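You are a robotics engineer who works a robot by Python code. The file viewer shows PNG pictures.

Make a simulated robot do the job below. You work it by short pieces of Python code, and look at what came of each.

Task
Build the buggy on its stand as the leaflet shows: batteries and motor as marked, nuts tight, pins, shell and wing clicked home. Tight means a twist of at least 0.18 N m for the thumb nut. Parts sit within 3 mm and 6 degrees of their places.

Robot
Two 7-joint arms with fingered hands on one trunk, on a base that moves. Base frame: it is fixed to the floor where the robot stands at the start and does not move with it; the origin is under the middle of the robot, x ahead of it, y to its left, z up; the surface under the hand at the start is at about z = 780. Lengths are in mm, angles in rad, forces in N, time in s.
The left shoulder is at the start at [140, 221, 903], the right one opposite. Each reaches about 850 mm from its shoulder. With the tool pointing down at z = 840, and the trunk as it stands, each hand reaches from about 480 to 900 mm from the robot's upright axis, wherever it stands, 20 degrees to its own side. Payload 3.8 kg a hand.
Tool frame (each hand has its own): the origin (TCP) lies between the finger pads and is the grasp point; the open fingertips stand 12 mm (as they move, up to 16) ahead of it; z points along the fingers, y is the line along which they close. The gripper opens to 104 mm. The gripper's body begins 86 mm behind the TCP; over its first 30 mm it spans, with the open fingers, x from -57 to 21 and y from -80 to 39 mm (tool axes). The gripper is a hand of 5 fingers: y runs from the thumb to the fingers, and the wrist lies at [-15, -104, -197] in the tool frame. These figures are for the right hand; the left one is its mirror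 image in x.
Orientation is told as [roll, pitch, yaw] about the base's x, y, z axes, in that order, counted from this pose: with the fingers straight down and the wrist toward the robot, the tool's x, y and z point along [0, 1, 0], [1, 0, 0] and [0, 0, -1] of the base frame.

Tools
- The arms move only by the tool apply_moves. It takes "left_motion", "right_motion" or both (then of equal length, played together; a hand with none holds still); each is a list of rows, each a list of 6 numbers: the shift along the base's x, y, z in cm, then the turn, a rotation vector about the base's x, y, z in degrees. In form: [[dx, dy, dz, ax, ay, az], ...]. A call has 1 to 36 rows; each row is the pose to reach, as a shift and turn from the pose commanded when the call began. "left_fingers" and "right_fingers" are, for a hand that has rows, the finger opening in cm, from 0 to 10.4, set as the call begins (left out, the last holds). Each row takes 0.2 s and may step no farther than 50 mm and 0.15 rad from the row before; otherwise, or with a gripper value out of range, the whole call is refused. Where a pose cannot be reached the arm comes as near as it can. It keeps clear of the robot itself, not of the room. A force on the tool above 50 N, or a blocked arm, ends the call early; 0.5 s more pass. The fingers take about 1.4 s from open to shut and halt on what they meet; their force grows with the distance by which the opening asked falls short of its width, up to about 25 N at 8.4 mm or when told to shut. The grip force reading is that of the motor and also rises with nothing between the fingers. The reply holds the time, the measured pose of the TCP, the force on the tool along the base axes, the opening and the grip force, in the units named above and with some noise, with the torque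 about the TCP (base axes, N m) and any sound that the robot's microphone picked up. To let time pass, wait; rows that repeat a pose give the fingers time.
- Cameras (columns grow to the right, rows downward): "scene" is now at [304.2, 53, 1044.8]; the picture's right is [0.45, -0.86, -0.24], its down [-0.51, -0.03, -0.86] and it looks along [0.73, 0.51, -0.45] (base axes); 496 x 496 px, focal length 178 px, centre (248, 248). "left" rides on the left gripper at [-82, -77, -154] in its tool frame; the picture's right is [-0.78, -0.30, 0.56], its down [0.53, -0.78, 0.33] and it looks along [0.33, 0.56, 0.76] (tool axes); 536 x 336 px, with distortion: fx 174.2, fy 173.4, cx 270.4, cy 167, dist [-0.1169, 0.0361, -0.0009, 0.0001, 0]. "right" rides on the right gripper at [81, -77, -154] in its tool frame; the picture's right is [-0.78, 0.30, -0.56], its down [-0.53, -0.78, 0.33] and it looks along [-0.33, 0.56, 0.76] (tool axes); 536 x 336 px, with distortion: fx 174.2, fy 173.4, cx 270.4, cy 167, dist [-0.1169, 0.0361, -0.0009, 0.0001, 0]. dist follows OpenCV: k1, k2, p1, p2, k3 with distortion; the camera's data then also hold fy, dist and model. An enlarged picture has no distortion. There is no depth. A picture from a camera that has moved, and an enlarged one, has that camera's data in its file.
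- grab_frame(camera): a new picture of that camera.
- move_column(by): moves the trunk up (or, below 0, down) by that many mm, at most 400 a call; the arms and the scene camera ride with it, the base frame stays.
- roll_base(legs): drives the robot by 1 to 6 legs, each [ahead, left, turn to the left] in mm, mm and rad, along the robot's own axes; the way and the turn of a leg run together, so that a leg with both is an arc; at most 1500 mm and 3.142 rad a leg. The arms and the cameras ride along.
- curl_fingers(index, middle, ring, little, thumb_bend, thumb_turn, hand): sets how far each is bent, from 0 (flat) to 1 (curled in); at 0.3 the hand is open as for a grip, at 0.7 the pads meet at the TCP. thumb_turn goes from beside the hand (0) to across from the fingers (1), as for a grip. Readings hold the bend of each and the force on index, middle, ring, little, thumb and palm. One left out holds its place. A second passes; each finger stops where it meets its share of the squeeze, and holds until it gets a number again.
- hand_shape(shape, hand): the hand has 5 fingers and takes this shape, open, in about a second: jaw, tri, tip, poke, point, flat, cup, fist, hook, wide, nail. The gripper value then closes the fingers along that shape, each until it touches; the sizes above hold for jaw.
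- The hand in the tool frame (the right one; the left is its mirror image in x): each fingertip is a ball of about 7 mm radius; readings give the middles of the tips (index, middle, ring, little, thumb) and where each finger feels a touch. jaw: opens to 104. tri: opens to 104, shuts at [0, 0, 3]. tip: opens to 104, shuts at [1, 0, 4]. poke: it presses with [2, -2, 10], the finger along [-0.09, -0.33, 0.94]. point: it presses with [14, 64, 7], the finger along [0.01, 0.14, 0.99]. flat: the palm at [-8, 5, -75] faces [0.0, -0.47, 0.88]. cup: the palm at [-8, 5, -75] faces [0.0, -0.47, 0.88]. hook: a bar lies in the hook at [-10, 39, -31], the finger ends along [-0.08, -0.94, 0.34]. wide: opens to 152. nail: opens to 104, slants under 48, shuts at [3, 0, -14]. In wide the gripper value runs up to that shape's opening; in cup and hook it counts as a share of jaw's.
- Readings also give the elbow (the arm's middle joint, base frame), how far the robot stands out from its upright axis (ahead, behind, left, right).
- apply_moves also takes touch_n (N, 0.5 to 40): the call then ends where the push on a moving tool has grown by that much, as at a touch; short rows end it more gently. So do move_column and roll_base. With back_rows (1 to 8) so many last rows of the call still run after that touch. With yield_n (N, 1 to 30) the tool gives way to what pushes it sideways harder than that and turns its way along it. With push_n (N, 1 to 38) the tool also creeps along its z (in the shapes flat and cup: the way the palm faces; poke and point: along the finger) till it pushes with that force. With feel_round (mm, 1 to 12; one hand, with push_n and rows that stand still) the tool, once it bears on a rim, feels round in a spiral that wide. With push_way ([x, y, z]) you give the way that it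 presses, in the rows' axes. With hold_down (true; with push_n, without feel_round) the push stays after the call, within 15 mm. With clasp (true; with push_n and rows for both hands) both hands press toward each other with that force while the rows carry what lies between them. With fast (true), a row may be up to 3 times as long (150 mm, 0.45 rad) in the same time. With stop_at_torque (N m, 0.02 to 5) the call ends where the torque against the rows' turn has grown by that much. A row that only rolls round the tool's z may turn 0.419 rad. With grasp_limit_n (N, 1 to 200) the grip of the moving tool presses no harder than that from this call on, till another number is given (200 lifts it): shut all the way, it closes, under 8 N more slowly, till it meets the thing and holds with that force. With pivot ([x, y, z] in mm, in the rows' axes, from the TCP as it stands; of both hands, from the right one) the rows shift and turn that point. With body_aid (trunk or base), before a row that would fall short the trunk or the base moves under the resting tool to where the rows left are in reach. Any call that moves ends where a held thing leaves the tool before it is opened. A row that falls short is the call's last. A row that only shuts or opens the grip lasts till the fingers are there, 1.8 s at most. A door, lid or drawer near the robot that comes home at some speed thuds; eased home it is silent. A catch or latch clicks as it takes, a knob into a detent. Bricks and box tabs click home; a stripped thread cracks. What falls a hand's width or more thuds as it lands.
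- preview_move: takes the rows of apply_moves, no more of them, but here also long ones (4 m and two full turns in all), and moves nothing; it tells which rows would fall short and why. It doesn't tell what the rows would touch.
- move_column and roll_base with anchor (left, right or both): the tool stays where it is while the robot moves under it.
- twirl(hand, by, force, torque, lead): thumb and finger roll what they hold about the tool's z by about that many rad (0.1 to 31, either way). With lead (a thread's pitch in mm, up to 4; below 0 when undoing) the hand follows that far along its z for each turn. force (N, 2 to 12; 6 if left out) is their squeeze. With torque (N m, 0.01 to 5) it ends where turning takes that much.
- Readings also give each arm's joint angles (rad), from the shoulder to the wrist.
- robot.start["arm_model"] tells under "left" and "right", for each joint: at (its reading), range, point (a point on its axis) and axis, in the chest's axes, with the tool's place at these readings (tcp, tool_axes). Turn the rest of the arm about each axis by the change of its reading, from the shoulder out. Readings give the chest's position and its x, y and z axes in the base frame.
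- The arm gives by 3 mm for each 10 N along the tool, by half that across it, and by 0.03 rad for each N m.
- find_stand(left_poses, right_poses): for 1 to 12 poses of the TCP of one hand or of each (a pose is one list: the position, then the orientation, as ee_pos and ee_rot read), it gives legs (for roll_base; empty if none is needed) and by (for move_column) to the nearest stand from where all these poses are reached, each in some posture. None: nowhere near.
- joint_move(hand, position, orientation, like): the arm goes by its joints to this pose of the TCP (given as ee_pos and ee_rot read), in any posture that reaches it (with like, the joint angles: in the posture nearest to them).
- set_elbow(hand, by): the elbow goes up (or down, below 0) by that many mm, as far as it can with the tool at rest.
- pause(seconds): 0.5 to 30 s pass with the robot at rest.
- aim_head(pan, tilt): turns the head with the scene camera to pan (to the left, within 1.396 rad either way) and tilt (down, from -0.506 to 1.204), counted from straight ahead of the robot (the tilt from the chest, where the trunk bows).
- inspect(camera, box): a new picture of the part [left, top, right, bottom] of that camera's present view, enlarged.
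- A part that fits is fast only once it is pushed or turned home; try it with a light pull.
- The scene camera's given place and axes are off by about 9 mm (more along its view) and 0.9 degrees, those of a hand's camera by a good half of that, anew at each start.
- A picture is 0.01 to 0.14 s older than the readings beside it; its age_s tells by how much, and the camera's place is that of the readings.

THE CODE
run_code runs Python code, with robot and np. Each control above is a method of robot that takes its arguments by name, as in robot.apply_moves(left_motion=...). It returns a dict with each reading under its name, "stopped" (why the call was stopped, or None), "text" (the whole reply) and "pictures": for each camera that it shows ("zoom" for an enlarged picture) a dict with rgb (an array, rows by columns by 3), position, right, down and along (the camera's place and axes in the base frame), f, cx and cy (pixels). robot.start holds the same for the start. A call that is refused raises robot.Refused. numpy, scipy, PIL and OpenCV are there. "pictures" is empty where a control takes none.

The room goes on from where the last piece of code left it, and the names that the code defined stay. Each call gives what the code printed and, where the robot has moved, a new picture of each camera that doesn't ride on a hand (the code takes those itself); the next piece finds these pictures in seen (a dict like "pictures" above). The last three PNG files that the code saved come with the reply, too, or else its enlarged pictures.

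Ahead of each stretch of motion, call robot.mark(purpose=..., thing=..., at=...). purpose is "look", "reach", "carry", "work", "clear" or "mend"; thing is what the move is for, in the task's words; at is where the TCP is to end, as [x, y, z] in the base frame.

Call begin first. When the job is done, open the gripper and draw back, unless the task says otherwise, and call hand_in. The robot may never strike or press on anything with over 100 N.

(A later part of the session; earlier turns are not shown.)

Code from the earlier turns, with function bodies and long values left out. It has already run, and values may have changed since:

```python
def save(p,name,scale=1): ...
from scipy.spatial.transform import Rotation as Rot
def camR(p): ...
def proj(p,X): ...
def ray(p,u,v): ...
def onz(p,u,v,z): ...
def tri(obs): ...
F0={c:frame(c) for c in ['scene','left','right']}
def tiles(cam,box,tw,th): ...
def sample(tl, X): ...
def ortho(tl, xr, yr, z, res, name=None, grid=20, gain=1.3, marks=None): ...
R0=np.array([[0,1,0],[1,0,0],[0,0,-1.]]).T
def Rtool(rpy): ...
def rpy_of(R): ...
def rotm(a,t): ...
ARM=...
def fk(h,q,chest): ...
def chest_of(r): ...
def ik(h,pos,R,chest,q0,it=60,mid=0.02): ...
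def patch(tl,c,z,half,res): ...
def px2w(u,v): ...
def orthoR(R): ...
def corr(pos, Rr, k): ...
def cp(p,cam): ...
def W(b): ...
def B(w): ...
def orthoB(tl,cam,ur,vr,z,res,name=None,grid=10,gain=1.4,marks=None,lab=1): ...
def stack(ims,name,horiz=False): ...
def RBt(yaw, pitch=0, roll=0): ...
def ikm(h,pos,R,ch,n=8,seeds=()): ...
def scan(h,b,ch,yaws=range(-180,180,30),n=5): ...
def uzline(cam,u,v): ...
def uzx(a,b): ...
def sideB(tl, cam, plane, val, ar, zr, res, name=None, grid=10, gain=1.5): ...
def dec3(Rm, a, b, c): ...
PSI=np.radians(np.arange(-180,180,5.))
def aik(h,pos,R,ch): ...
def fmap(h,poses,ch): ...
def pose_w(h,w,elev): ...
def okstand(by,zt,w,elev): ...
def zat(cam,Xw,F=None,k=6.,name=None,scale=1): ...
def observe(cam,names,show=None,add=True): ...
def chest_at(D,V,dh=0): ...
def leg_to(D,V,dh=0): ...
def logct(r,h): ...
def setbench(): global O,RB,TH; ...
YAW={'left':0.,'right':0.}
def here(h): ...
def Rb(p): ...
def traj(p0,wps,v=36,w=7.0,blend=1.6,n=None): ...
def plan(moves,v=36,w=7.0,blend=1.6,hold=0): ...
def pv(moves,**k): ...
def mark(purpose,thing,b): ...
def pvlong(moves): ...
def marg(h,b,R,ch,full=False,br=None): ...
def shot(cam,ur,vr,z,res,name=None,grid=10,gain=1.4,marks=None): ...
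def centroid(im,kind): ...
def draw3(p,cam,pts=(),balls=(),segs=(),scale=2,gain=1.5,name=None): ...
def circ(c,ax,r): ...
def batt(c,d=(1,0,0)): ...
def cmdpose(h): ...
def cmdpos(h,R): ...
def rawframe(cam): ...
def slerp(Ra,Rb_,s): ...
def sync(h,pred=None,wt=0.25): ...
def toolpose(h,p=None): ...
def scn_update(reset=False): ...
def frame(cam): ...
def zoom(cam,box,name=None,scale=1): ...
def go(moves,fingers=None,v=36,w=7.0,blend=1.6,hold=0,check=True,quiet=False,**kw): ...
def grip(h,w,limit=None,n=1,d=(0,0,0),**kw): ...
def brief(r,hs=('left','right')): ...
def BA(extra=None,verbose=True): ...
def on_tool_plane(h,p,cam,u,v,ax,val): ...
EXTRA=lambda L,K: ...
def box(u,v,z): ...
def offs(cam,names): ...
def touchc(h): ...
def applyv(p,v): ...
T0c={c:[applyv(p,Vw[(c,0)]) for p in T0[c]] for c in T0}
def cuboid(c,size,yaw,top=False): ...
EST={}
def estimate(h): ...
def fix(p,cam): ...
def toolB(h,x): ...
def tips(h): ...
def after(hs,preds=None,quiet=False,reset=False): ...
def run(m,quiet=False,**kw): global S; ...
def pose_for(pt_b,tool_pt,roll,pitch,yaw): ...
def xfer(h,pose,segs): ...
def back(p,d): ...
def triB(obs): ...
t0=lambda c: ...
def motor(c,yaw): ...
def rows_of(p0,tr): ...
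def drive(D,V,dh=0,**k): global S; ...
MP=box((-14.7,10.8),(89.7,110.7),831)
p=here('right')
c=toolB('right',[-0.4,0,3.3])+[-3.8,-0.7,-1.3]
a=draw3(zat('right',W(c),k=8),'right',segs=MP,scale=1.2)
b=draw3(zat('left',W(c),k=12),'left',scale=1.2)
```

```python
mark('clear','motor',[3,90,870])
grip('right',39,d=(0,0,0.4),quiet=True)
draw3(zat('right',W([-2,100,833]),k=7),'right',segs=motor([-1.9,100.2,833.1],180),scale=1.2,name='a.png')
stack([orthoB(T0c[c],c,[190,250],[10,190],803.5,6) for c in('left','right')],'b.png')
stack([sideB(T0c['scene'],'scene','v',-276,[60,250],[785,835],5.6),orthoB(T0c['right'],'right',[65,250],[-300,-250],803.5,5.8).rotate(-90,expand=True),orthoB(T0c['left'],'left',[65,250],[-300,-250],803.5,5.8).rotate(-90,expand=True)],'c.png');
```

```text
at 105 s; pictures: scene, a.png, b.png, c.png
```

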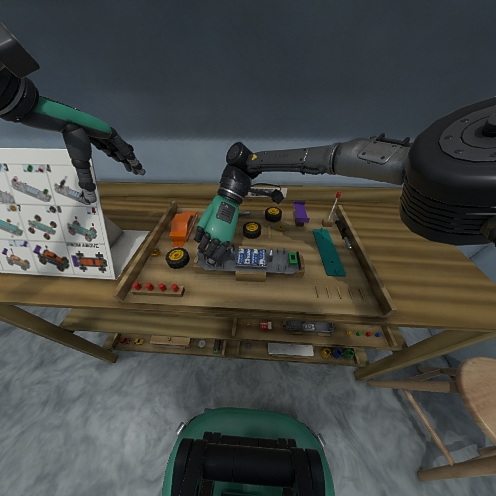

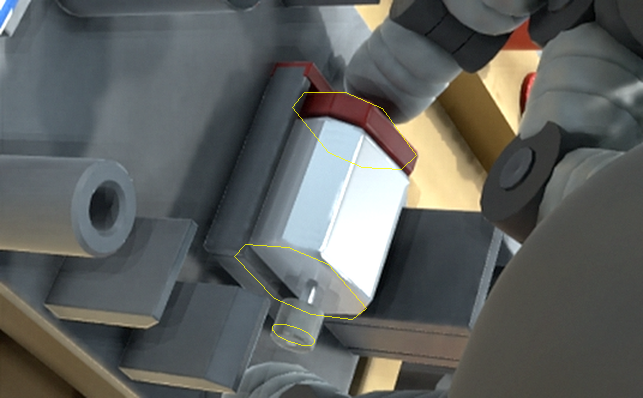

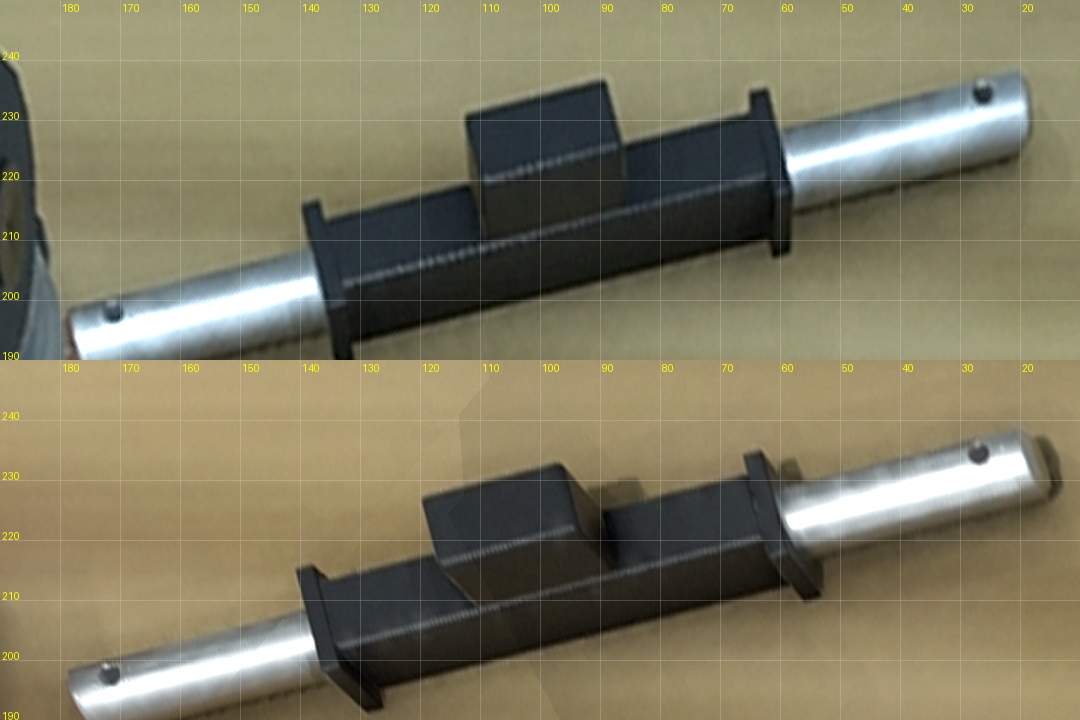

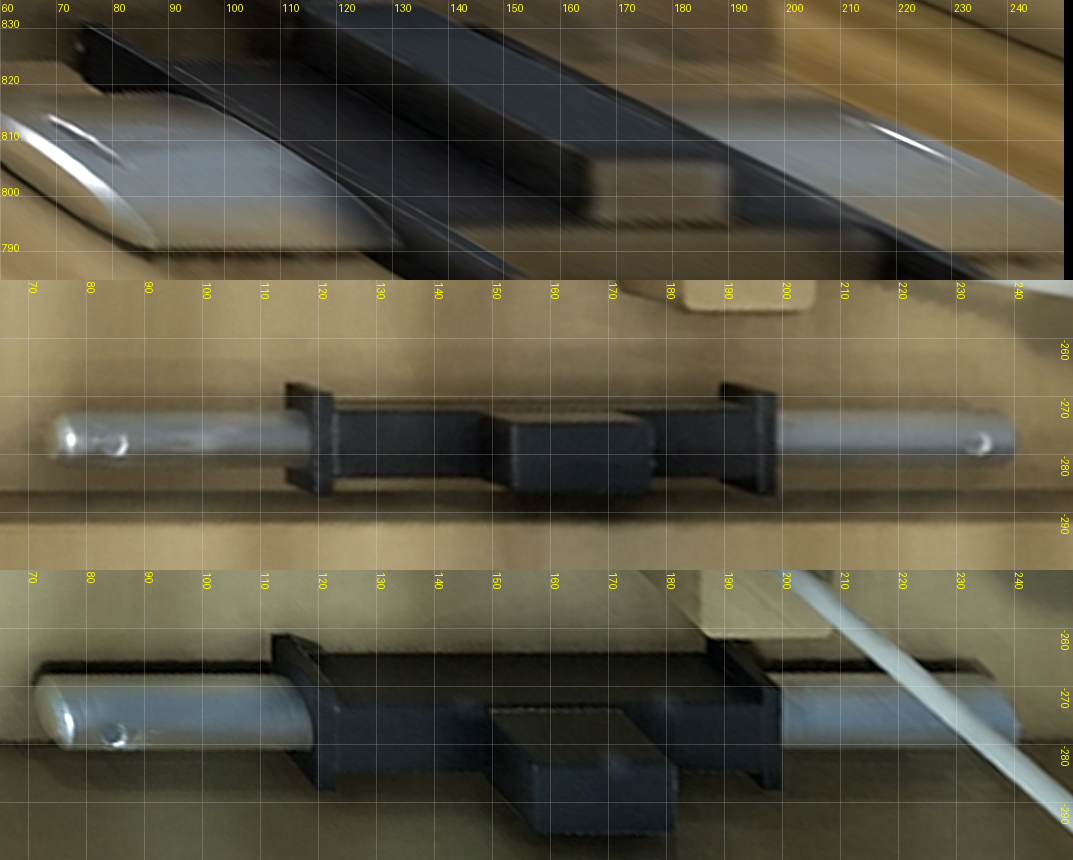

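```python
a=sideB(T0c['scene'],'scene','u',211,[50,150],[785,830],6,grid=5,gain=2)
b=stack([orthoB(T0c['left'],'left',[-42,42],vr,825.5,6,grid=5) for vr in([58,92],[-92,-58])]+[orthoB(T0c['right'],'right',[-42,42],[-92,-58],825.5,6,grid=5)],'b.png',True)
stack([a,b],'a.png',True)
print('blk top',triB([(t0('left'),'left',[228.3,99.8,803.5]),(t0('right'),'right',[224.5,107.2,803.5])]))
S=robot.hand_shape(shape='tip',hand='left');after(['left'])
print(S['left_fingertips'])
```

```text
blk top (array([215.4,  99.1, 816.8]), [0.0, 0.0])
t 105.7 stopped=None
 left B[29.0, 265.6, 1008.4] F[1.3, -0.1, 0.6] T[-0.0, -0.02, -0.02] w102.4 g0.0 ff[0.0, 0.0, 0.0, 0.1, 0.0] q[0.1, 2.1, 0.5, 2.0, 1.9, -1.0, 0.4]
  cmd left [28.3, 264.6, 1008.9, 0.2, 0.1, -15.1] est-cmd [0.4, 0.6, -0.1] tips [-0.2, 57.6, 3.5] [0.4, -59.1, 1.4]
[[-0.2, 57.6, 3.5], [9.2, -3.4, -45.7], [24.7, -6.9, -51.3], [36.8, -9.0, -57.1], [0.4, -59.1, 1.4]]
at 106 s; pictures: scene, b.png, a.png
```

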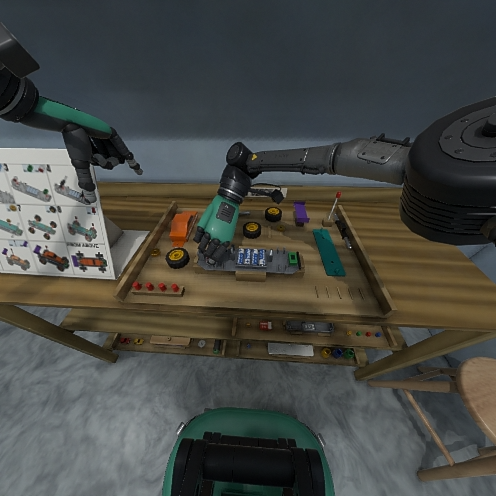

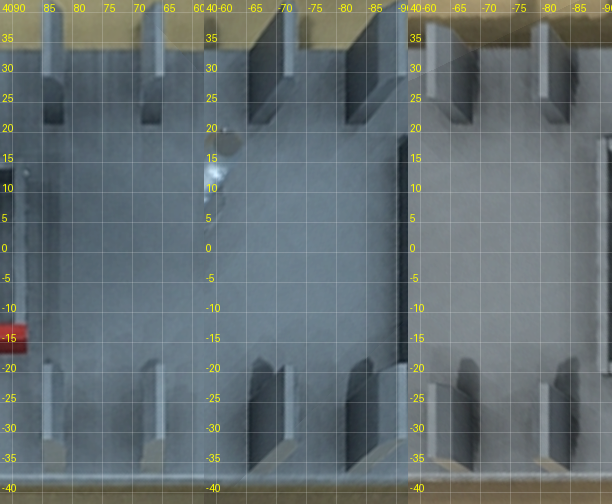

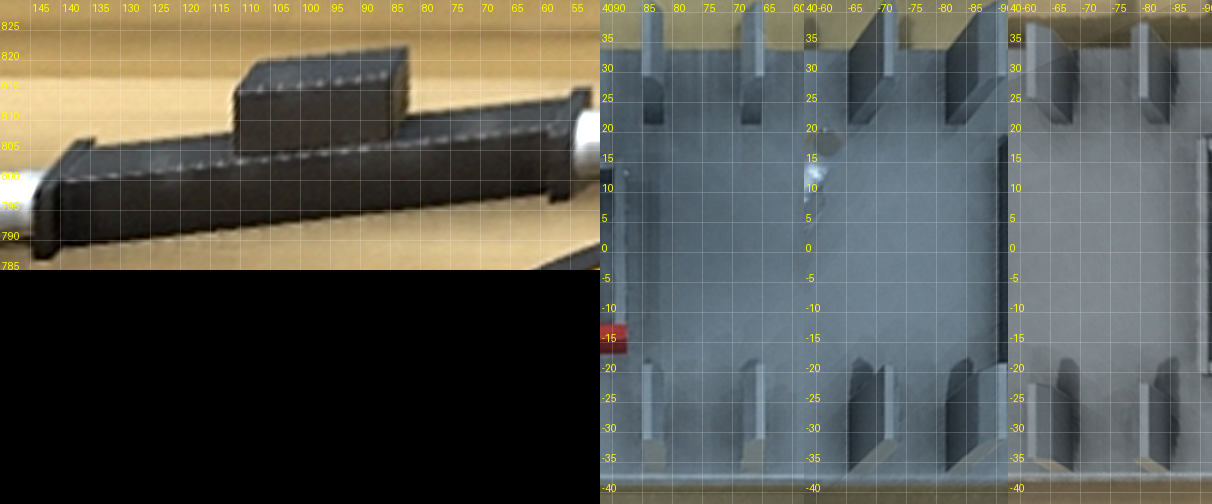

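```python
GL=pose_for([215.4,99.1,813.8],[0,-0.3,3.3],18,0,-75.9);GR=pose_for([159,-278.2,813.6],[0,-0.3,3.3],8,0,0)
p=here('right')
mv={'right':[back(p,45),[-20,-60,900,-20,0,-170],[-10,-190,905,-5,0,-100],[60,-270,900,8,0,-20],back(GR,80),back(GR,22)],
    'left':[[60,250,990,0,0,-20],[170,160,930,12,0,-60],back(GL,70),back(GL,22)]}
mark('reach','axles',GL)
go(mv,fingers={'left':33,'right':33},w=7.5,v=40)
def axle(c,yaw):
    c=np.array(c,float);Rz=Rot.from_euler('z',yaw,degrees=True).as_matrix()  # c = axis centre
    return cuboid(c+[0,0,12],[24,12,12],yaw,True)+cuboid(c,[74,12,12],yaw,True)+[circ(c+Rz@[s*74.7,0,5],[0,0,1],1.7) for s in(1,-1)]
a=draw3(zat('left',W([215,99,815]),k=3.6),'left',balls=[(x,7) for x in tips('left')],segs=axle([215.4,99.1,798.7],-75.9),scale=1.2,gain=2)
b=draw3(zat('right',W([159,-278,815]),k=3.6),'right',balls=[(x,7) for x in tips('right')],segs=axle([159,-278.2,798.7],0),scale=1.2,gain=2)
stack([a,b],'a.png',True);
```

```text
NOT MOVED: ['left hand would fall short: row 29, 30, 31 (row 29: joint 1, 2 at its end (1 is at the shoulder); short by 9.0 mm and 0.0 rad; another posture of the arm reaches the last pose; with body_aid the robot looks for a place from which the rows are in reach)']
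Traceback (most recent call last):
  File "code73", line 7, in <module>
    go(mv,fingers={'left':33,'right':33},w=7.5,v=40)
    ~~^^^^^^^^^^^^^^^^^^^^^^^^^^^^^^^^^^^^^^^^^^^^^^
  File "code33", line 53, in go
    if 'would fall short' in t: print('NOT MOVED:',[l for l in t.split('\n') if 'fingertips' not in l]);raise RuntimeError('short')
                                                                                                        ^^^^^^^^^^^^^^^^^^^^^^^^^^^
RuntimeError: short
at 106 s; pictures: scene
```

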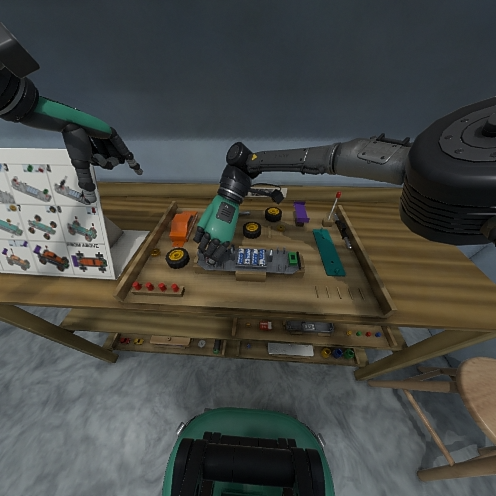

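```python
ch=chest_at(498,-11);q0=np.array(S['left_joint angles']);print(q0)
p0=here('left')[:3]
for tgt in(back(GL,90),np.array([120,190,960,8,0,-45.])):
    r=aik('left',W(tgt[:3]),Rb(tgt),ch);out=[]
    for k in range(4):
        for i in np.where(r[1][k]>0.3)[0]:
            q1=r[0][k][i];F=[fk('left',q0+(q1-q0)*s,ch) for s in np.linspace(0,1,13)];P=np.array([B(f[0]) for f in F])
            d=tgt[:3]-p0;tt=np.clip((P-p0)@d/(d@d),0,1);dev=np.linalg.norm(P-p0-tt[:,None]*d,axis=1).max()
            out.append((round(dev),k,round(np.degrees(PSI[i])),round(r[1][k][i],2),q1.round(2).tolist(),P[::2].round(0).tolist()))
    print(tgt)
    for k in range(4):
        o=sorted([x for x in out if x[1]==k])
        if o: print(o[0]);print('   best margin',max(o,key=lambda x:x[3]))
```

```text
[ 0.065  2.065  0.454  1.979  1.876 -0.962  0.374]
[187.51042746  91.78530442 902.53357297  18.           0.         -75.9       ]
(225, 2, -120, np.float64(0.38), [2.27, 0.53, -2.18, 1.28, -0.73, 0.7, 2.09], [[28.0, 263.0, 1020.0], [99.0, 407.0, 1041.0], [153.0, 451.0, 1020.0], [213.0, 362.0, 1000.0], [232.0, 187.0, 991.0], [196.0, 54.0, 946.0], [187.0, 92.0, 902.0]])
   best margin (244, 2, -100, np.float64(0.75), [2.03, 0.62, -1.78, 1.28, -1.13, 0.86, 2.25], [[28.0, 263.0, 1020.0], [108.0, 406.0, 1065.0], [154.0, 464.0, 1071.0], [202.0, 395.0, 1056.0], [222.0, 232.0, 1028.0], [196.0, 91.0, 964.0], [187.0, 92.0, 902.0]])
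(110, 3, -120, np.float64(0.38), [2.27, 0.53, -2.18, 1.28, 2.41, -0.7, -1.05], [[28.0, 263.0, 1020.0], [34.0, 351.0, 998.0], [55.0, 349.0, 944.0], [92.0, 268.0, 901.0], [121.0, 158.0, 881.0], [142.0, 85.0, 875.0], [187.0, 92.0, 902.0]])
   best margin (141, 3, -90, np.float64(1.0), [1.89, 0.63, -1.57, 1.28, 1.84, -0.95, -0.84], [[28.0, 263.0, 1020.0], [38.0, 361.0, 1010.0], [54.0, 390.0, 962.0], [90.0, 348.0, 912.0], [131.0, 258.0, 884.0], [162.0, 159.0, 883.0], [187.0, 92.0, 902.0]])
[120. 190. 960.   8.   0. -45.]
(14, 1, -110, np.float64(0.32), [-0.63, 2.25, 0.96, 1.65, 1.97, -0.84, -0.22], [[28.0, 263.0, 1020.0], [44.0, 257.0, 1015.0], [60.0, 248.0, 1007.0], [76.0, 236.0, 998.0], [92.0, 222.0, 988.0], [106.0, 207.0, 975.0], [120.0, 190.0, 960.0]])
   best margin (15, 1, -105, np.float64(0.35), [-0.73, 2.21, 1.09, 1.65, 1.89, -0.89, -0.19], [[28.0, 263.0, 1020.0], [45.0, 256.0, 1015.0], [61.0, 246.0, 1008.0], [77.0, 234.0, 999.0], [92.0, 220.0, 988.0], [107.0, 205.0, 975.0], [120.0, 190.0, 960.0]])
(96, 3, -110, np.float64(0.38), [2.51, 0.89, -2.18, 1.65, 1.97, -0.84, -0.22], [[28.0, 263.0, 1020.0], [26.0, 346.0, 1013.0], [35.0, 355.0, 979.0], [60.0, 301.0, 951.0], [83.0, 223.0, 941.0], [98.0, 172.0, 941.0], [120.0, 190.0, 960.0]])
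   best margin (113, 3, -90, np.float64(0.86), [2.08, 0.98, -1.61, 1.65, 1.67, -1.07, -0.14], [[28.0, 263.0, 1020.0], [27.0, 347.0, 1019.0], [31.0, 376.0, 991.0], [51.0, 352.0, 960.0], [78.0, 293.0, 944.0], [101.0, 229.0, 945.0], [120.0, 190.0, 960.0]])
at 106 s; pictures: none, as the robot has not moved
```

```python
mv['left']=[[50,240,1000,0,0,-20],[100,140,975,8,0,-45]]
go(mv,fingers={'left':33,'right':33},w=7.5,v=40)
def axle(c,yaw):
    c=np.array(c,float);Rz=Rot.from_euler('z',yaw,degrees=True).as_matrix()  # c = axis centre
    return cuboid(c+[0,0,12],[24,12,12],yaw,True)+cuboid(c,[74,12,12],yaw,True)+[circ(c+Rz@[s*74.7,0,5],[0,0,1],1.7) for s in(1,-1)]
b=draw3(zat('right',W([159,-278,815]),k=3.6),'right',balls=[(x,7) for x in tips('right')],segs=axle([159,-278.2,798.7],0),scale=1.6,gain=2,name='a.png')
q0=np.array(S['left_joint angles']);p0=here('left')[:3]
for tgt in(back(GL,100),):
    r=aik('left',W(tgt[:3]),Rb(tgt),ch)
    for ps in(-115,-105,-95):
        i=np.argmin(np.abs(np.degrees(PSI)-ps));q1=r[0][3][i];P=np.array([B(fk('left',q0+(q1-q0)*s,ch)[0]) for s in np.linspace(0,1,9)]);print(ps,r[1][3][i].round(2),q1.round(2).tolist(),P.round(0).tolist())
```

```text
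t 112.9 stopped=None
 left B[100.2, 140.4, 973.9] F[-0.1, 0.3, 1.2] T[0.04, -0.03, 0.0] w32.3 g0.0 ff[0.1, 0.1, 0.0, 0.1, 0.1] q[-0.4, 2.4, 0.8, 1.7, 2.1, -0.7, -0.1]
 right B[159.5, -280.2, 838.2] F[-0.1, -0.5, -0.8] T[0.0, 0.02, -0.02] w34.6 g0.0 ff[0.0, 0.1, 0.0, 0.1, 0.1] q[2.2, 1.0, -2.1, 1.6, -1.7, 0.7, -2.4]
  cmd left [100.1, 140.0, 975.0, 8.0, 0.0, -45.0] est-cmd [0.3, 0.1, -0.4] tips [-1.0, 22.3, 4.6] [-0.3, -25.0, 2.7]
  cmd right [159.3, -281.7, 838.6, 7.9, -0.0, -0.0] est-cmd [-0.3, 0.5, -0.1] tips [0.0, 24.2, 4.1] [-0.2, -23.9, 2.5]
-115 0.48 [2.24, 0.56, -2.09, 1.29, 2.3, -0.75, -0.99] [[99.0, 138.0, 988.0], [110.0, 316.0, 1029.0], [84.0, 436.0, 1014.0], [72.0, 471.0, 954.0], [95.0, 421.0, 892.0], [131.0, 314.0, 862.0], [155.0, 195.0, 863.0], [166.0, 111.0, 879.0], [184.0, 91.0, 912.0]]
-105 0.68 [2.11, 0.61, -1.89, 1.29, 2.1, -0.83, -0.9] [[99.0, 138.0, 988.0], [112.0, 312.0, 1031.0], [86.0, 435.0, 1021.0], [71.0, 480.0, 965.0], [90.0, 443.0, 902.0], [126.0, 347.0, 866.0], [156.0, 231.0, 864.0], [171.0, 136.0, 881.0], [184.0, 91.0, 912.0]]
-95 0.89 [1.98, 0.63, -1.67, 1.29, 1.92, -0.92, -0.85] [[99.0, 138.0, 988.0], [113.0, 308.0, 1032.0], [88.0, 433.0, 1026.0], [71.0, 485.0, 974.0], [85.0, 460.0, 910.0], [121.0, 375.0, 870.0], [155.0, 263.0, 864.0], [173.0, 158.0, 881.0], [184.0, 91.0, 912.0]]
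at 113 s; pictures: scene, a.png
```

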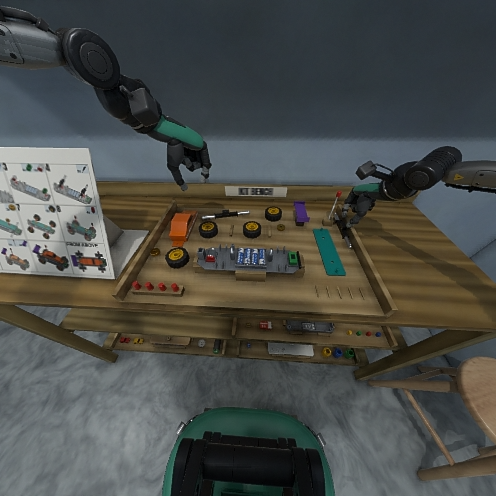

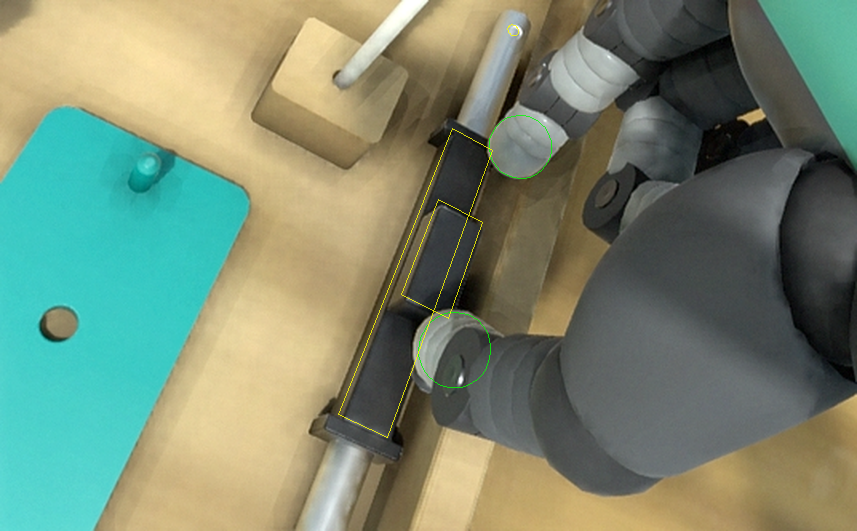

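```python
HP=np.array([[x,y,z] for x in(-24,58) for y,z in((-30,12),(30,12),(40,-60),(-68,-86),(-80,-120))]+[[-82-25,-77,-154],[-82,-77,-180],[60,-104,-197],[15,-150,-197],[15,-104,-245]],float)
def handpts(h,t,R):
    P=HP*([1,1,1] if h=='left' else [-1,1,1]);return B(P@R.T+t)
out=[]
for u in(-120,-80,-40,0,40):
  for v in(100,150,200,250):
    for z in(980,1030):
      for y in(-75,-45):
        tgt=np.array([u,v,z,8,0,y]);r=aik('left',W(tgt[:3]),Rb(tgt),ch)
        if r is None: continue
        for i in np.where(r[1][3]>0.15)[0][::2]:
            q1=r[0][3][i];F=[fk('left',q0+(q1-q0)*s,ch) for s in np.linspace(0,1,9)];P=np.array([B(f[0]) for f in F]);H=np.vstack([handpts('left',f[0],f[1]) for f in F])
            low=H[(H[:,2]<1060)&(H[:,0]>-80)];vm=low[:,1].max() if len(low) else 0
            d=tgt[:3]-p0;tt=np.clip((P-p0)@d/(d@d),0,1);dev=np.linalg.norm(P-p0-tt[:,None]*d,axis=1).max()
            L=np.linalg.norm(np.diff(P,axis=0),axis=1).sum()+np.linalg.norm(tgt[:3]-back(GL,60)[:3])
            if vm<310 and H[:,2].min()>890 and dev<180 and P[:,2].min()>min(z,975)-40: out.append((round(L),tgt.tolist(),round(np.degrees(PSI[i])),round(vm),round(dev),q1.round(2).tolist(),P[::2].round(0).tolist()))
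for o in sorted(out)[:6]: print(o)
```

```text
(567, [-80, 250, 980, 8, 0, -75], -80, 308, 42, [0.09, 1.56, 0.56, 2.15, 2.1, -1.32, -0.73], [[99.0, 138.0, 988.0], [58.0, 201.0, 996.0], [11.0, 240.0, 995.0], [-37.0, 255.0, 988.0], [-80.0, 250.0, 980.0]])
(598, [-120, 200, 980, 8, 0, -75], -80, 272, 43, [0.14, 1.53, 0.57, 2.35, 2.07, -1.29, -0.53], [[99.0, 138.0, 988.0], [46.0, 188.0, 994.0], [-12.0, 212.0, 992.0], [-68.0, 214.0, 986.0], [-120.0, 200.0, 980.0]])
(615, [-120, 250, 980, 8, 0, -75], -75, 294, 13, [-0.49, 1.43, 1.21, 2.28, 2.1, -1.39, -0.68], [[99.0, 138.0, 988.0], [44.0, 164.0, 986.0], [-12.0, 192.0, 987.0], [-66.0, 221.0, 986.0], [-120.0, 250.0, 980.0]])
(651, [-120, 250, 1030, 8, 0, -75], -75, 294, 39, [-0.89, 1.52, 1.73, 2.19, 2.2, -1.45, -0.64], [[99.0, 138.0, 988.0], [41.0, 133.0, 994.0], [-13.0, 156.0, 1012.0], [-65.0, 198.0, 1026.0], [-120.0, 250.0, 1030.0]])
(659, [-120, 250, 1030, 8, 0, -45], -75, 282, 48, [-0.87, 1.47, 1.8, 2.36, 1.93, -1.41, -0.04], [[99.0, 138.0, 988.0], [36.0, 127.0, 997.0], [-19.0, 149.0, 1017.0], [-69.0, 194.0, 1029.0], [-120.0, 250.0, 1030.0]])
at 113 s; pictures: none, as the robot has not moved
```

```python
from scipy.optimize import minimize
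ch=chest_of(S);tgt=back(GL,90);r=aik('left',W(tgt[:3]),Rb(tgt),ch);qe=r[0][3][np.argmin(np.abs(np.degrees(PSI)+105))]
def legs(qm,n=7):
    F=[fk('left',q0+(qm-q0)*s,ch) for s in np.linspace(0,1,n)]+[fk('left',qm+(qe-qm)*s,ch) for s in np.linspace(0,1,n)[1:]]
    return np.array([B(f[0]) for f in F]),np.vstack([handpts('left',f[0],f[1]) for f in F]),F
def cost(qm):
    P,H,F=legs(qm);L=np.linalg.norm(np.diff(P,axis=0),axis=1).sum()
    pen=np.clip(np.minimum(np.minimum(H[:,1]-290,1070-H[:,2]),H[:,0]+100),0,None).sum()+np.clip(885-H[:,2],0,None).sum()+np.clip(-330-H[:,0],0,None).sum()
    rot=sum(np.linalg.norm(Rot.from_matrix(a[1]@b[1].T).as_rotvec()) for a,b in zip(F[:-1],F[1:]))
    A=ARM['left'];return L+5*pen+100*rot+2000*np.clip(0.15-np.minimum(qm-A['lo'],A['hi']-qm),0,None).sum()
s=minimize(cost,np.array([0.9,1.55,-0.4,2.2,2.1,-1.2,-0.6]),method='Powell',options=dict(maxfev=2500))
qm=s.x;P,H,F=legs(qm);print(s.fun,qm.round(2),qe.round(2));print(P.round(0).tolist());print(H.min(0).round(),H.max(0).round(),np.degrees(rpy_of(RB.T@F[6][1])).round())
```

```text
897.9068365582388 [ 1.46  1.63 -0.42  2.2   2.02 -1.2  -0.38] [ 2.12  0.6  -1.88  1.29  2.1  -0.83 -0.91]
[[100.0, 140.0, 976.0], [80.0, 225.0, 1034.0], [44.0, 285.0, 1073.0], [7.0, 314.0, 1092.0], [-23.0, 314.0, 1100.0], [-47.0, 289.0, 1106.0], [-69.0, 248.0, 1114.0], [-18.0, 228.0, 1098.0], [32.0, 195.0, 1070.0], [77.0, 154.0, 1030.0], [115.0, 115.0, 983.0], [150.0, 92.0, 936.0], [187.0, 92.0, 902.0]]
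[-255.   43.  884.] [ 252.  407. 1316.] [ 23. -14. -59.]
at 113 s; pictures: none, as the robot has not moved
```

```python
p=cp(frame('scene'),'scene');o=B(p['position'])
d=ray(p,104,279)@RB;foot=o+d*(787-o[2])/d[2];d=ray(p,90,148)@RB;top=o+d*(foot[1]-o[1])/d[1];print(foot.round(),top.round())
assert top[2]<1050
def jmove(h,t,R,like=None,yaw=None):
    global S
    kw={} if like is None else {'like':[float(x) for x in like]}
    S=robot.joint_move(hand=h,position=[float(x) for x in t],orientation=[float(x) for x in rpy_of(R)],**kw)
    if yaw is not None: YAW[h]=yaw
    after([h],{h:(np.array(t),R)})
t,R,_,_=fk('left',qm,ch);jmove('left',t,R,qm,-59)
q0=np.array(S['left_joint angles']);F=[fk('left',q0+(qe-q0)*s,ch) for s in np.linspace(0,1,7)];H=np.vstack([handpts('left',f[0],f[1]) for f in F]);print([B(f[0]).round().tolist() for f in F])
assert H[H[:,2]<1060][:,1].max()<320 and H[:,2].min()>865
jmove('left',W(tgt[:3]),Rb(tgt),qe,-76)
go({'left':[back(GL,22)]},v=25)
a=draw3(zat('left',W([215,99,815]),k=3.6),'left',balls=[(x,7) for x in tips('left')],segs=axle([215.4,99.1,798.7],-75.9),scale=1.6,gain=2,name='a.png')
```

```text
[-55. 378. 787.] [ 134.  378. 1037.]
t 115.9 stopped=None
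 left B[-67.6, 248.6, 1114.6] F[0.3, 0.1, 0.0] T[-0.01, 0.01, 0.02] w32.3 g0.1 ff[0.0, 0.0, 0.0, 0.0, 0.0] q[0.9, 2.3, -0.2, 2.2, 2.7, -0.8, -0.9]
  cmd left [-68.5, 248.3, 1114.5, 22.6, -13.8, -58.6] est-cmd [0.6, 0.3, 0.0] tips [0.0, 24.1, 4.0] [-0.3, -25.0, 2.7]
[[-67.0, 248.0, 1114.0], [-28.0, 308.0, 1116.0], [24.0, 321.0, 1076.0], [81.0, 279.0, 1020.0], [127.0, 203.0, 967.0], [157.0, 130.0, 923.0], [187.0, 92.0, 902.0]]
Traceback (most recent call last):
  File "code78", line 13, in <module>
    assert H[H[:,2]<1060][:,1].max()<320 and H[:,2].min()>865
           ^^^^^^^^^^^^^^^^^^^^^^^^^^^^^^^^^^^^^^^^^^^^^^^^^^
AssertionError
at 116 s; pictures: scene
```

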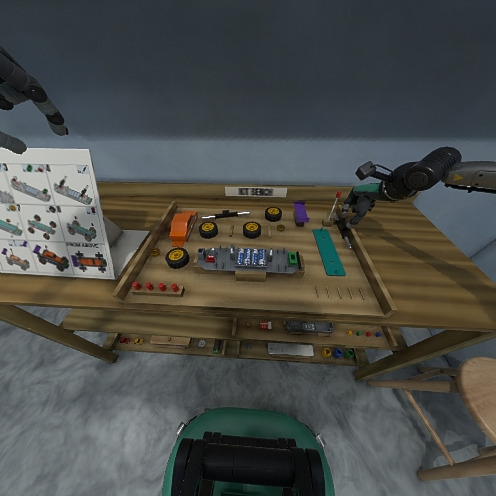

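```python
X,e=tri([(cp(F0['scene'],'scene'),110,191.5),(cp(frame('scene'),'scene'),90,148)]);LC=B(X);print(LC.round(),e)
def leafdist(H): # distance of points to the leaflet (board and its prop as one box)
    d=np.maximum(np.maximum([-60,LC[1],780]-H,H-[max(LC[0],130),900,LC[2]]),0);return np.linalg.norm(d,axis=1).min()
for tg in(back(GL,90),np.array([150,90,960,12,0,-70.]),np.array([110,90,1000,12,0,-70.]),np.array([60,90,1020,12,0,-70.])):
    r=aik('left',W(tg[:3]),Rb(tg),ch);o=[]
    for i in np.where(r[1][3]>0.05)[0][::3]:
        q1=r[0][3][i];F=[fk('left',q0+(q1-q0)*s,ch) for s in np.linspace(0,1,15)];H=np.vstack([handpts('left',f[0],f[1]) for f in F]);o.append((round(np.degrees(PSI[i])),round(leafdist(H)),round(H[:,2].min())))
    print(tg.round(),o)
```

```text
[  95.  344. 1047.] [2.851926053877879, 2.8519260538782]
[188.  92. 903.  18.   0. -76.] [(-135, 0, 872), (-120, 0, 880), (-105, 0, 884), (-90, 0, 884), (-75, 0, 884), (-60, 0, 884), (-45, 0, 884), (-30, 0, 884), (-15, 0, 884), (0, 0, 884), (15, 8, 884)]
[150.  90. 960.  12.   0. -70.] [(-135, 18, 932), (-120, 9, 940), (-105, 5, 943), (-90, 0, 943), (-75, 0, 943), (-60, 0, 943), (-45, 2, 943), (-30, 0, 943), (-15, 12, 943), (0, 10, 943)]
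[ 110.   90. 1000.   12.    0.  -70.] [(-135, 40, 973), (-120, 29, 980), (-105, 22, 983), (-90, 11, 983), (-75, 11, 983), (-60, 9, 983), (-45, 12, 983), (-30, 18, 982), (-15, 22, 983)]
[  60.   90. 1020.   12.    0.  -70.] [(-130, 50, 999), (-115, 41, 1003), (-100, 30, 1003), (-85, 23, 1003), (-70, 23, 1003), (-55, 26, 1001), (-40, 30, 998), (-25, 35, 998)]
at 116 s; pictures: none, as the robot has not moved
```

```python
tg=np.array([70,75,1025,12,0,-70.]);r=aik('left',W(tg[:3]),Rb(tg),ch);q1=r[0][3][np.argmin(np.abs(np.degrees(PSI)+105))];print(q1.round(2))
jmove('left',W(tg[:3]),Rb(tg),q1,-70)
go({'left':[back(GL,80),back(GL,22)]},v=34)
a=draw3(zat('left',W([215,99,815]),k=3.6),'left',balls=[(x,7) for x in tips('left')],segs=axle([215.4,99.1,798.7],-75.9),scale=1.6,gain=2,name='a.png')
```

```text
[ 2.46  0.77 -1.88  1.68  2.09 -1.   -0.45]
t 119.2 stopped=None
 left B[71.3, 75.4, 1024.2] F[-0.5, 0.2, 0.1] T[0.02, 0.01, 0.0] w32.3 g0.0 ff[0.0, 0.0, 0.0, 0.1, 0.0] q[2.4, 0.8, -1.8, 1.7, 2.0, -1.0, -0.4]
  cmd left [70.0, 75.0, 1025.0, 12.0, -0.0, -70.0] est-cmd [0.7, 0.7, -0.8] tips [0.0, 24.1, 4.0] [-0.3, -25.0, 2.7]
t 121.5 stopped=None
 left B[208.7, 95.3, 838.0] F[-0.2, -0.8, -0.1] T[0.03, 0.03, -0.01] w32.3 g0.0 ff[0.0, 0.0, 0.0, 0.0, 0.1] q[1.9, 0.6, -1.8, 1.1, 2.0, -0.8, -1.0]
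  cmd left [207.9, 96.9, 837.8, 18.0, -0.0, -75.9] est-cmd [0.9, -0.6, -0.1] tips [0.0, 24.1, 4.0] [-0.3, -25.0, 2.7]
at 122 s; pictures: scene, a.png
```

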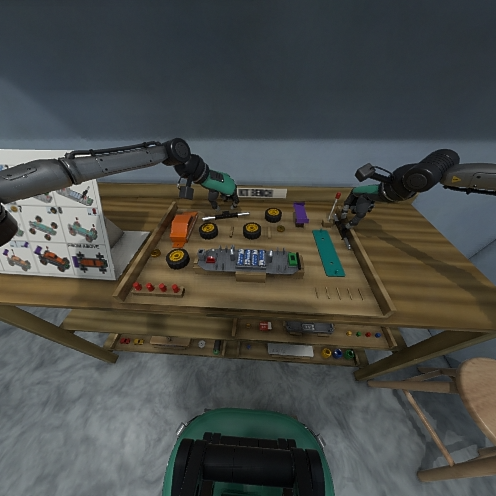

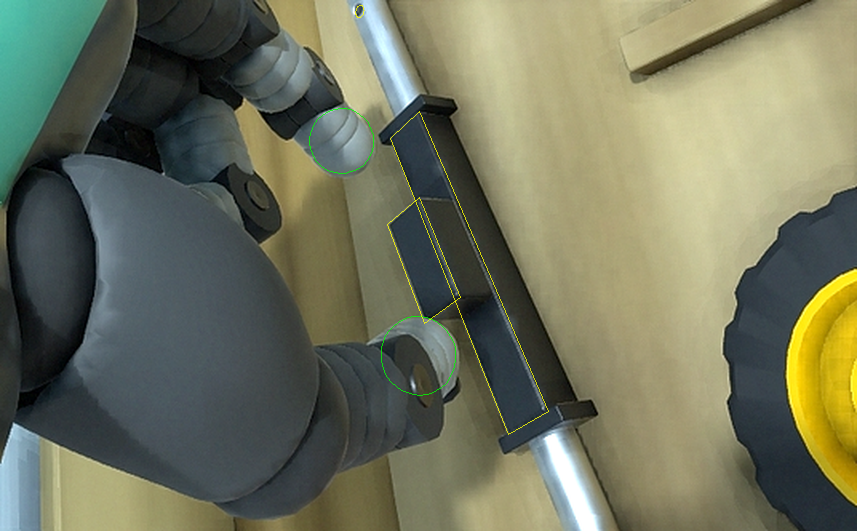

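```python
mark('reach','axles',GL)
go({'left':[GL+[-0.5,0.3,0.2,0,0,0]],'right':[GR+[-0.4,-0.2,0,0,0,0]]},v=10,blend=1)
run({'left_motion':[[0]*6]*2,'right_motion':[[0]*6]*2,'left_fingers':0,'right_fingers':0},grasp_limit_n=10)
a=draw3(zat('left',W([215,99,812]),k=6),'left',balls=[(x,7) for x in tips('left')],segs=axle([215.4,99.1,798.7],-75.9),scale=1.2,gain=2)
b=draw3(zat('right',W([159,-278,812]),k=6),'right',balls=[(x,7) for x in tips('right')],segs=axle([159,-278.2,798.7],0),scale=1.2,gain=2)
stack([a,b],'a.png',True);
```

```text
t 122.6 stopped=None
 left B[215.8, 98.8, 817.4] F[-0.8, -0.1, 0.1] T[0.03, 0.01, 0.0] w32.3 g0.0 ff[0.0, 0.0, 0.0, 0.0, 0.4] q[1.9, 0.5, -1.8, 1.1, 2.0, -0.8, -1.0]
 right B[159.8, -280.0, 817.3] F[0.4, -0.6, 0.4] T[-0.03, 0.03, -0.02] w34.7 g0.2 ff[0.0, 0.1, 0.0, 0.0, 0.0] q[2.2, 1.0, -2.2, 1.6, -1.7, 0.7, -2.3]
 left_touch: [-, -, -, -, [-4.3, -27.0, 12.5]]
  cmd left [214.0, 98.8, 817.1, 18.0, -0.0, -75.9] est-cmd [0.9, -0.1, -0.0] tips [0.0, 24.1, 4.0] [-0.3, -25.0, 2.7]
  cmd right [158.9, -278.8, 816.9, 7.9, -0.0, -0.0] est-cmd [0.4, -0.4, 0.3] tips [0.0, 24.2, 4.1] [-0.2, -23.9, 2.5]
t 124.3 stopped=None
 left B[215.7, 99.0, 817.4] F[0.5, 0.7, 1.1] T[0.0, 0.01, 0.02] w20.4 g4.7 ff[4.9, 0.0, 0.0, 0.0, 4.7] q[1.9, 0.5, -1.8, 1.1, 2.0, -0.8, -1.0]
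 right B[159.6, -280.0, 817.2] F[-0.5, -0.2, 0.0] T[-0.02, -0.01, 0.02] w22.0 g9.5 ff[8.5, 0.0, 0.1, 0.0, 8.4] q[2.2, 1.0, -2.2, 1.6, -1.7, 0.7, -2.3]
 left_mean force: [0.02, -0.05, 1.12] | left_touch: [[-1.0, 12.4, 4.3], -, -, -, [-0.4, -11.9, 4.1]] | right_mean force: [-0.05, 0.01, -0.09] | right_touch: [[0.6, 11.1, 2.8], -, -, -, [0.0, -12.7, 3.4]]
  cmd left [213.9, 98.8, 817.3, 18.0, -0.0, -75.8] est-cmd [0.9, 0.1, -0.1] tips [-0.1, 17.9, 4.8] [0.4, -17.1, 3.2]
  cmd right [159.0, -278.8, 816.8, 7.9, -0.0, 0.0] est-cmd [0.3, -0.4, 0.3] tips [1.3, 16.4, 4.3] [0.2, -16.8, 2.9]
at 124 s; pictures: scene, a.png
```

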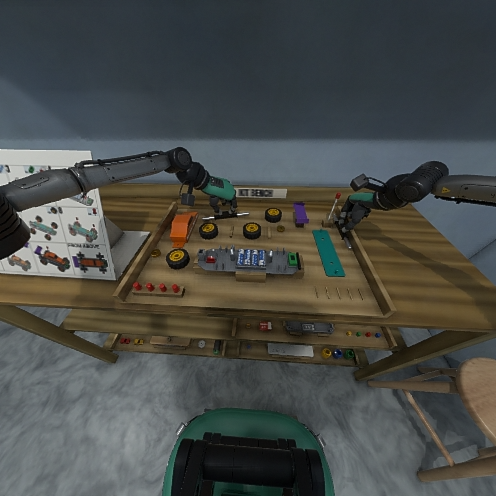

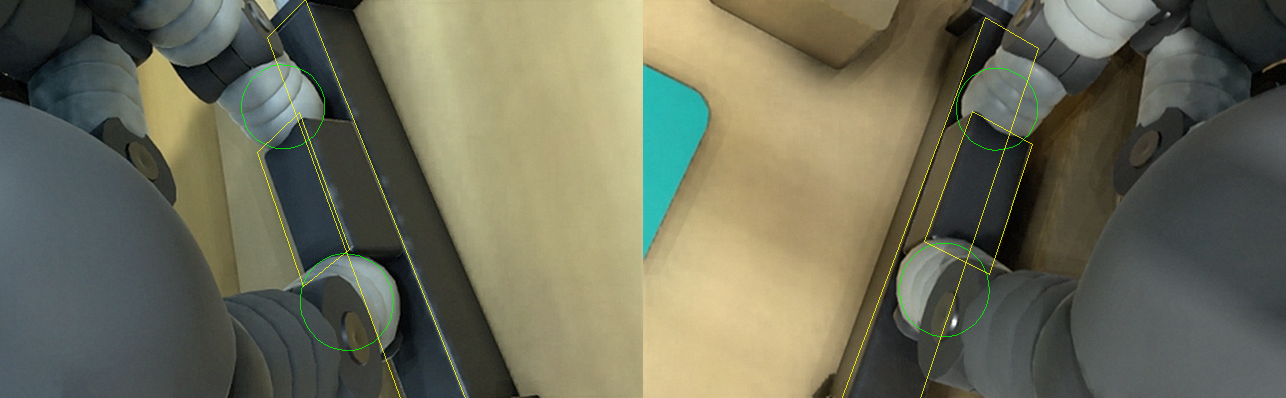

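```python
HELD={}
def Rz(y): return Rot.from_euler('z',y,degrees=True).as_matrix()
def hold(h,c,Ro):
    t,R=EST[h];HELD[h]=(R.T@(W(c)-t),R.T@RB@Ro)
def held(h):
    t,R=EST[h];return B(t+R@HELD[h][0]),RB.T@R@HELD[h][1]
def tool_for(h,c,Ro,yaw0=None):
    Rb_=Ro@HELD[h][1].T;e=Rot.from_matrix(Rb_@R0.T).as_euler('xyz',degrees=True)
    e[2]+=360*np.round(((YAW[h] if yaw0 is None else yaw0)-e[2])/360);return np.r_[np.array(c,float)-Rb_@HELD[h][0],e]
def place(segs_local,c,Ro): return [W(np.array(s)@Ro.T+c) for s in segs_local]
def local(segs): return [B(s) for s in segs]
AX=local(axle([0,0,0],0)+cuboid([38.4,0,0],[2.7,17.5,12],0,True)+cuboid([-38.4,0,0],[2.7,17.5,12],0,True))
hold('left',[215.4,99.1,798.7],Rz(-75.9));hold('right',[159,-278.2,798.7],Rz(0))
TL=tool_for('left',[-1.6,75,851],Rz(0),0);print(TL)
mark('carry','axle',TL-[0,0,19,0,0,0])
pl,pr=here('left'),here('right')
go({'left':[pl+[0,0,12,0,0,0],pl+[-10,0,70,0,0,0],[60,85,905,18,0,-25],TL+[0,0,28,0,0,0],TL],'right':[pr+[0,0,12,0,0,0],pr+[-15,0,60,0,0,0],[50,-270,890,8,0,0]]},v=28,w=6)
FORK=lambda vc:sum([box(ur,(vc+s*6.4,vc+s*9.4),836) for ur in((21.3,33.7),(-36.7,-24.3)) for s in(1,-1)],[])
c,Ro=held('left');print(c,Rot.from_matrix(Ro).as_euler('xyz',degrees=True))
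a=draw3(zat('left',W(c-[0,0,8]),k=3),'left',segs=place(AX,c,Ro)+FORK(75),scale=1.6,gain=1.8,name='a.png')
draw3(zat('scene',W(c-[0,0,8]),k=5.5),'scene',segs=place(AX,c,Ro)+FORK(75),scale=1.4,name='b.png');
```

```text
[ -1.59880453  74.3575639  869.45461199  17.97028985  -0.06135704   0.15648526]
t 128.6 stopped=None
 left B[-2.2, 75.1, 870.0] F[0.4, 0.2, 0.1] T[0.0, 0.01, -0.02] w18.4 g4.6 ff[3.8, 0.0, 0.0, 0.0, 3.8] q[2.5, 0.4, -2.1, 2.1, 1.3, -1.3, 1.6]
 right B[50.3, -269.6, 889.6] F[0.2, 0.4, -1.2] T[0.02, 0.05, -0.02] w22.0 g10.3 ff[8.4, 0.1, 0.0, 0.1, 8.4] q[2.4, 1.3, -2.1, 2.1, -1.8, 1.0, -2.2]
 left_touch: [[1.0, 12.5, 4.2], -, -, -, [0.5, -11.0, 2.9]] | right_touch: [[1.1, 12.0, 2.6], -, -, -, [0.5, -10.2, 3.0]]
  cmd left [-1.5, 74.4, 869.5, 18.0, -0.1, 0.1] est-cmd [-0.5, 0.2, 0.1] tips [-0.1, 17.9, 4.8] [0.4, -17.1, 3.2]
  cmd right [50.1, -270.0, 889.9, 8.1, 0.1, -0.0] est-cmd [-0.1, -0.3, -0.2] tips [1.3, 16.4, 4.3] [0.2, -16.8, 2.9]
[ -1.99695319  75.21504562 851.17053116] [ 0.05521657  0.01166802 -0.06936435]
at 129 s; pictures: scene, a.png, b.png
```

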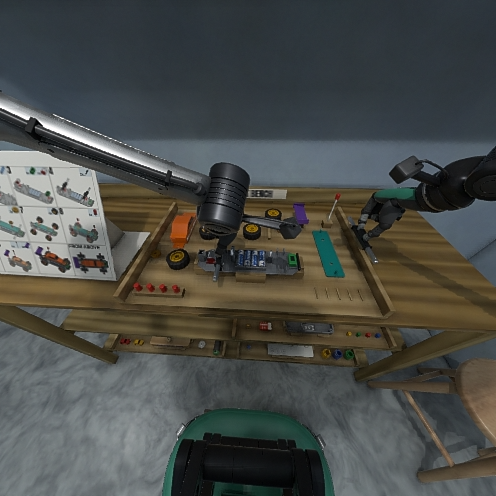

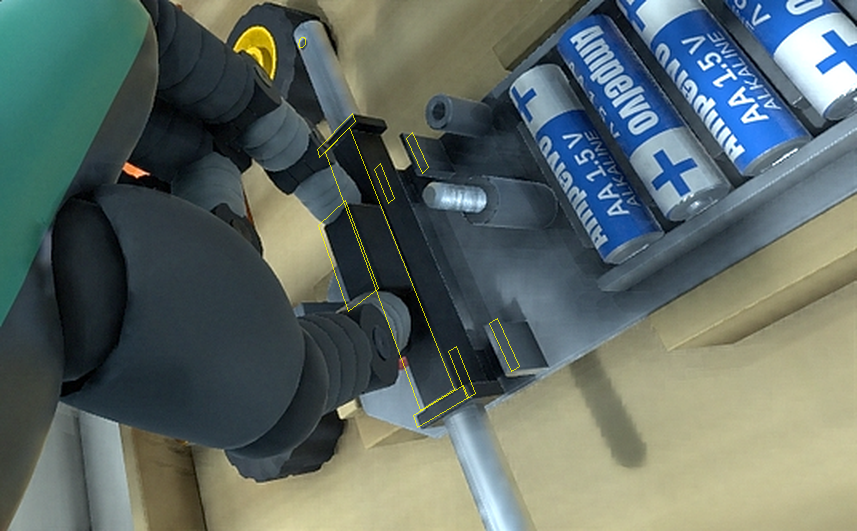

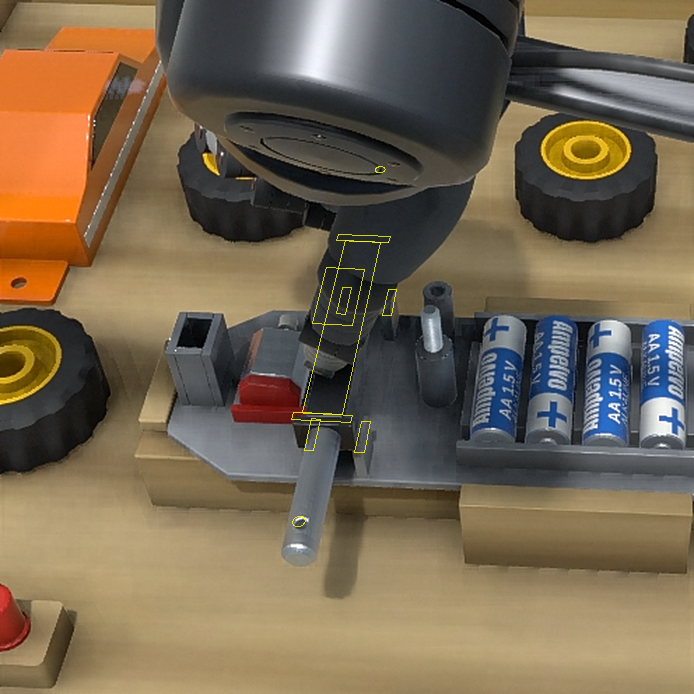

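```python
p=here('left')
go({'left':[p+[0.3,-0.2,-22,0,0,0]]},v=3.5,blend=0.5,touch_n=2.5)
c,Ro=held('left');print(c)
a=draw3(zat('left',W(c),k=3.3),'left',segs=place(AX,c,Ro),scale=1.4,gain=1.8,name='a.png')
```

```text
t 130.7 stopped=stopped in row 7 (left hand): the force on the tool changed by as much as was asked; the commanded pose now lies on the row's line, as far along as the tool got
 left B[-1.3, 73.6, 851.3] F[-0.0, 0.3, -1.2] T[-0.02, -0.03, -0.02] w18.0 g5.2 ff[5.4, 0.0, 0.0, 0.0, 5.2] q[2.4, 0.4, -2.2, 2.1, 1.2, -1.3, 1.6]
 left_touch: [[-0.1, 12.8, 4.1], -, -, -, [0.7, -11.1, 3.2]] | right_touch: [[1.3, 12.9, 3.5], -, -, -, [-0.3, -10.6, 3.1]] | stopped in row 7 (left hand): the force on the tool changed by as much as was asked; the commanded pose now lies on the row's line, as far along as the tool got
  cmd left [-1.1, 74.0, 850.0, 18.0, -0.1, 0.1] est-cmd [-0.2, -0.2, 0.7] tips [0.2, 16.8, 4.3] [1.2, -17.4, 2.5]
[ -1.24724723  74.47016875 832.27804119]
at 131 s; pictures: scene, a.png
```

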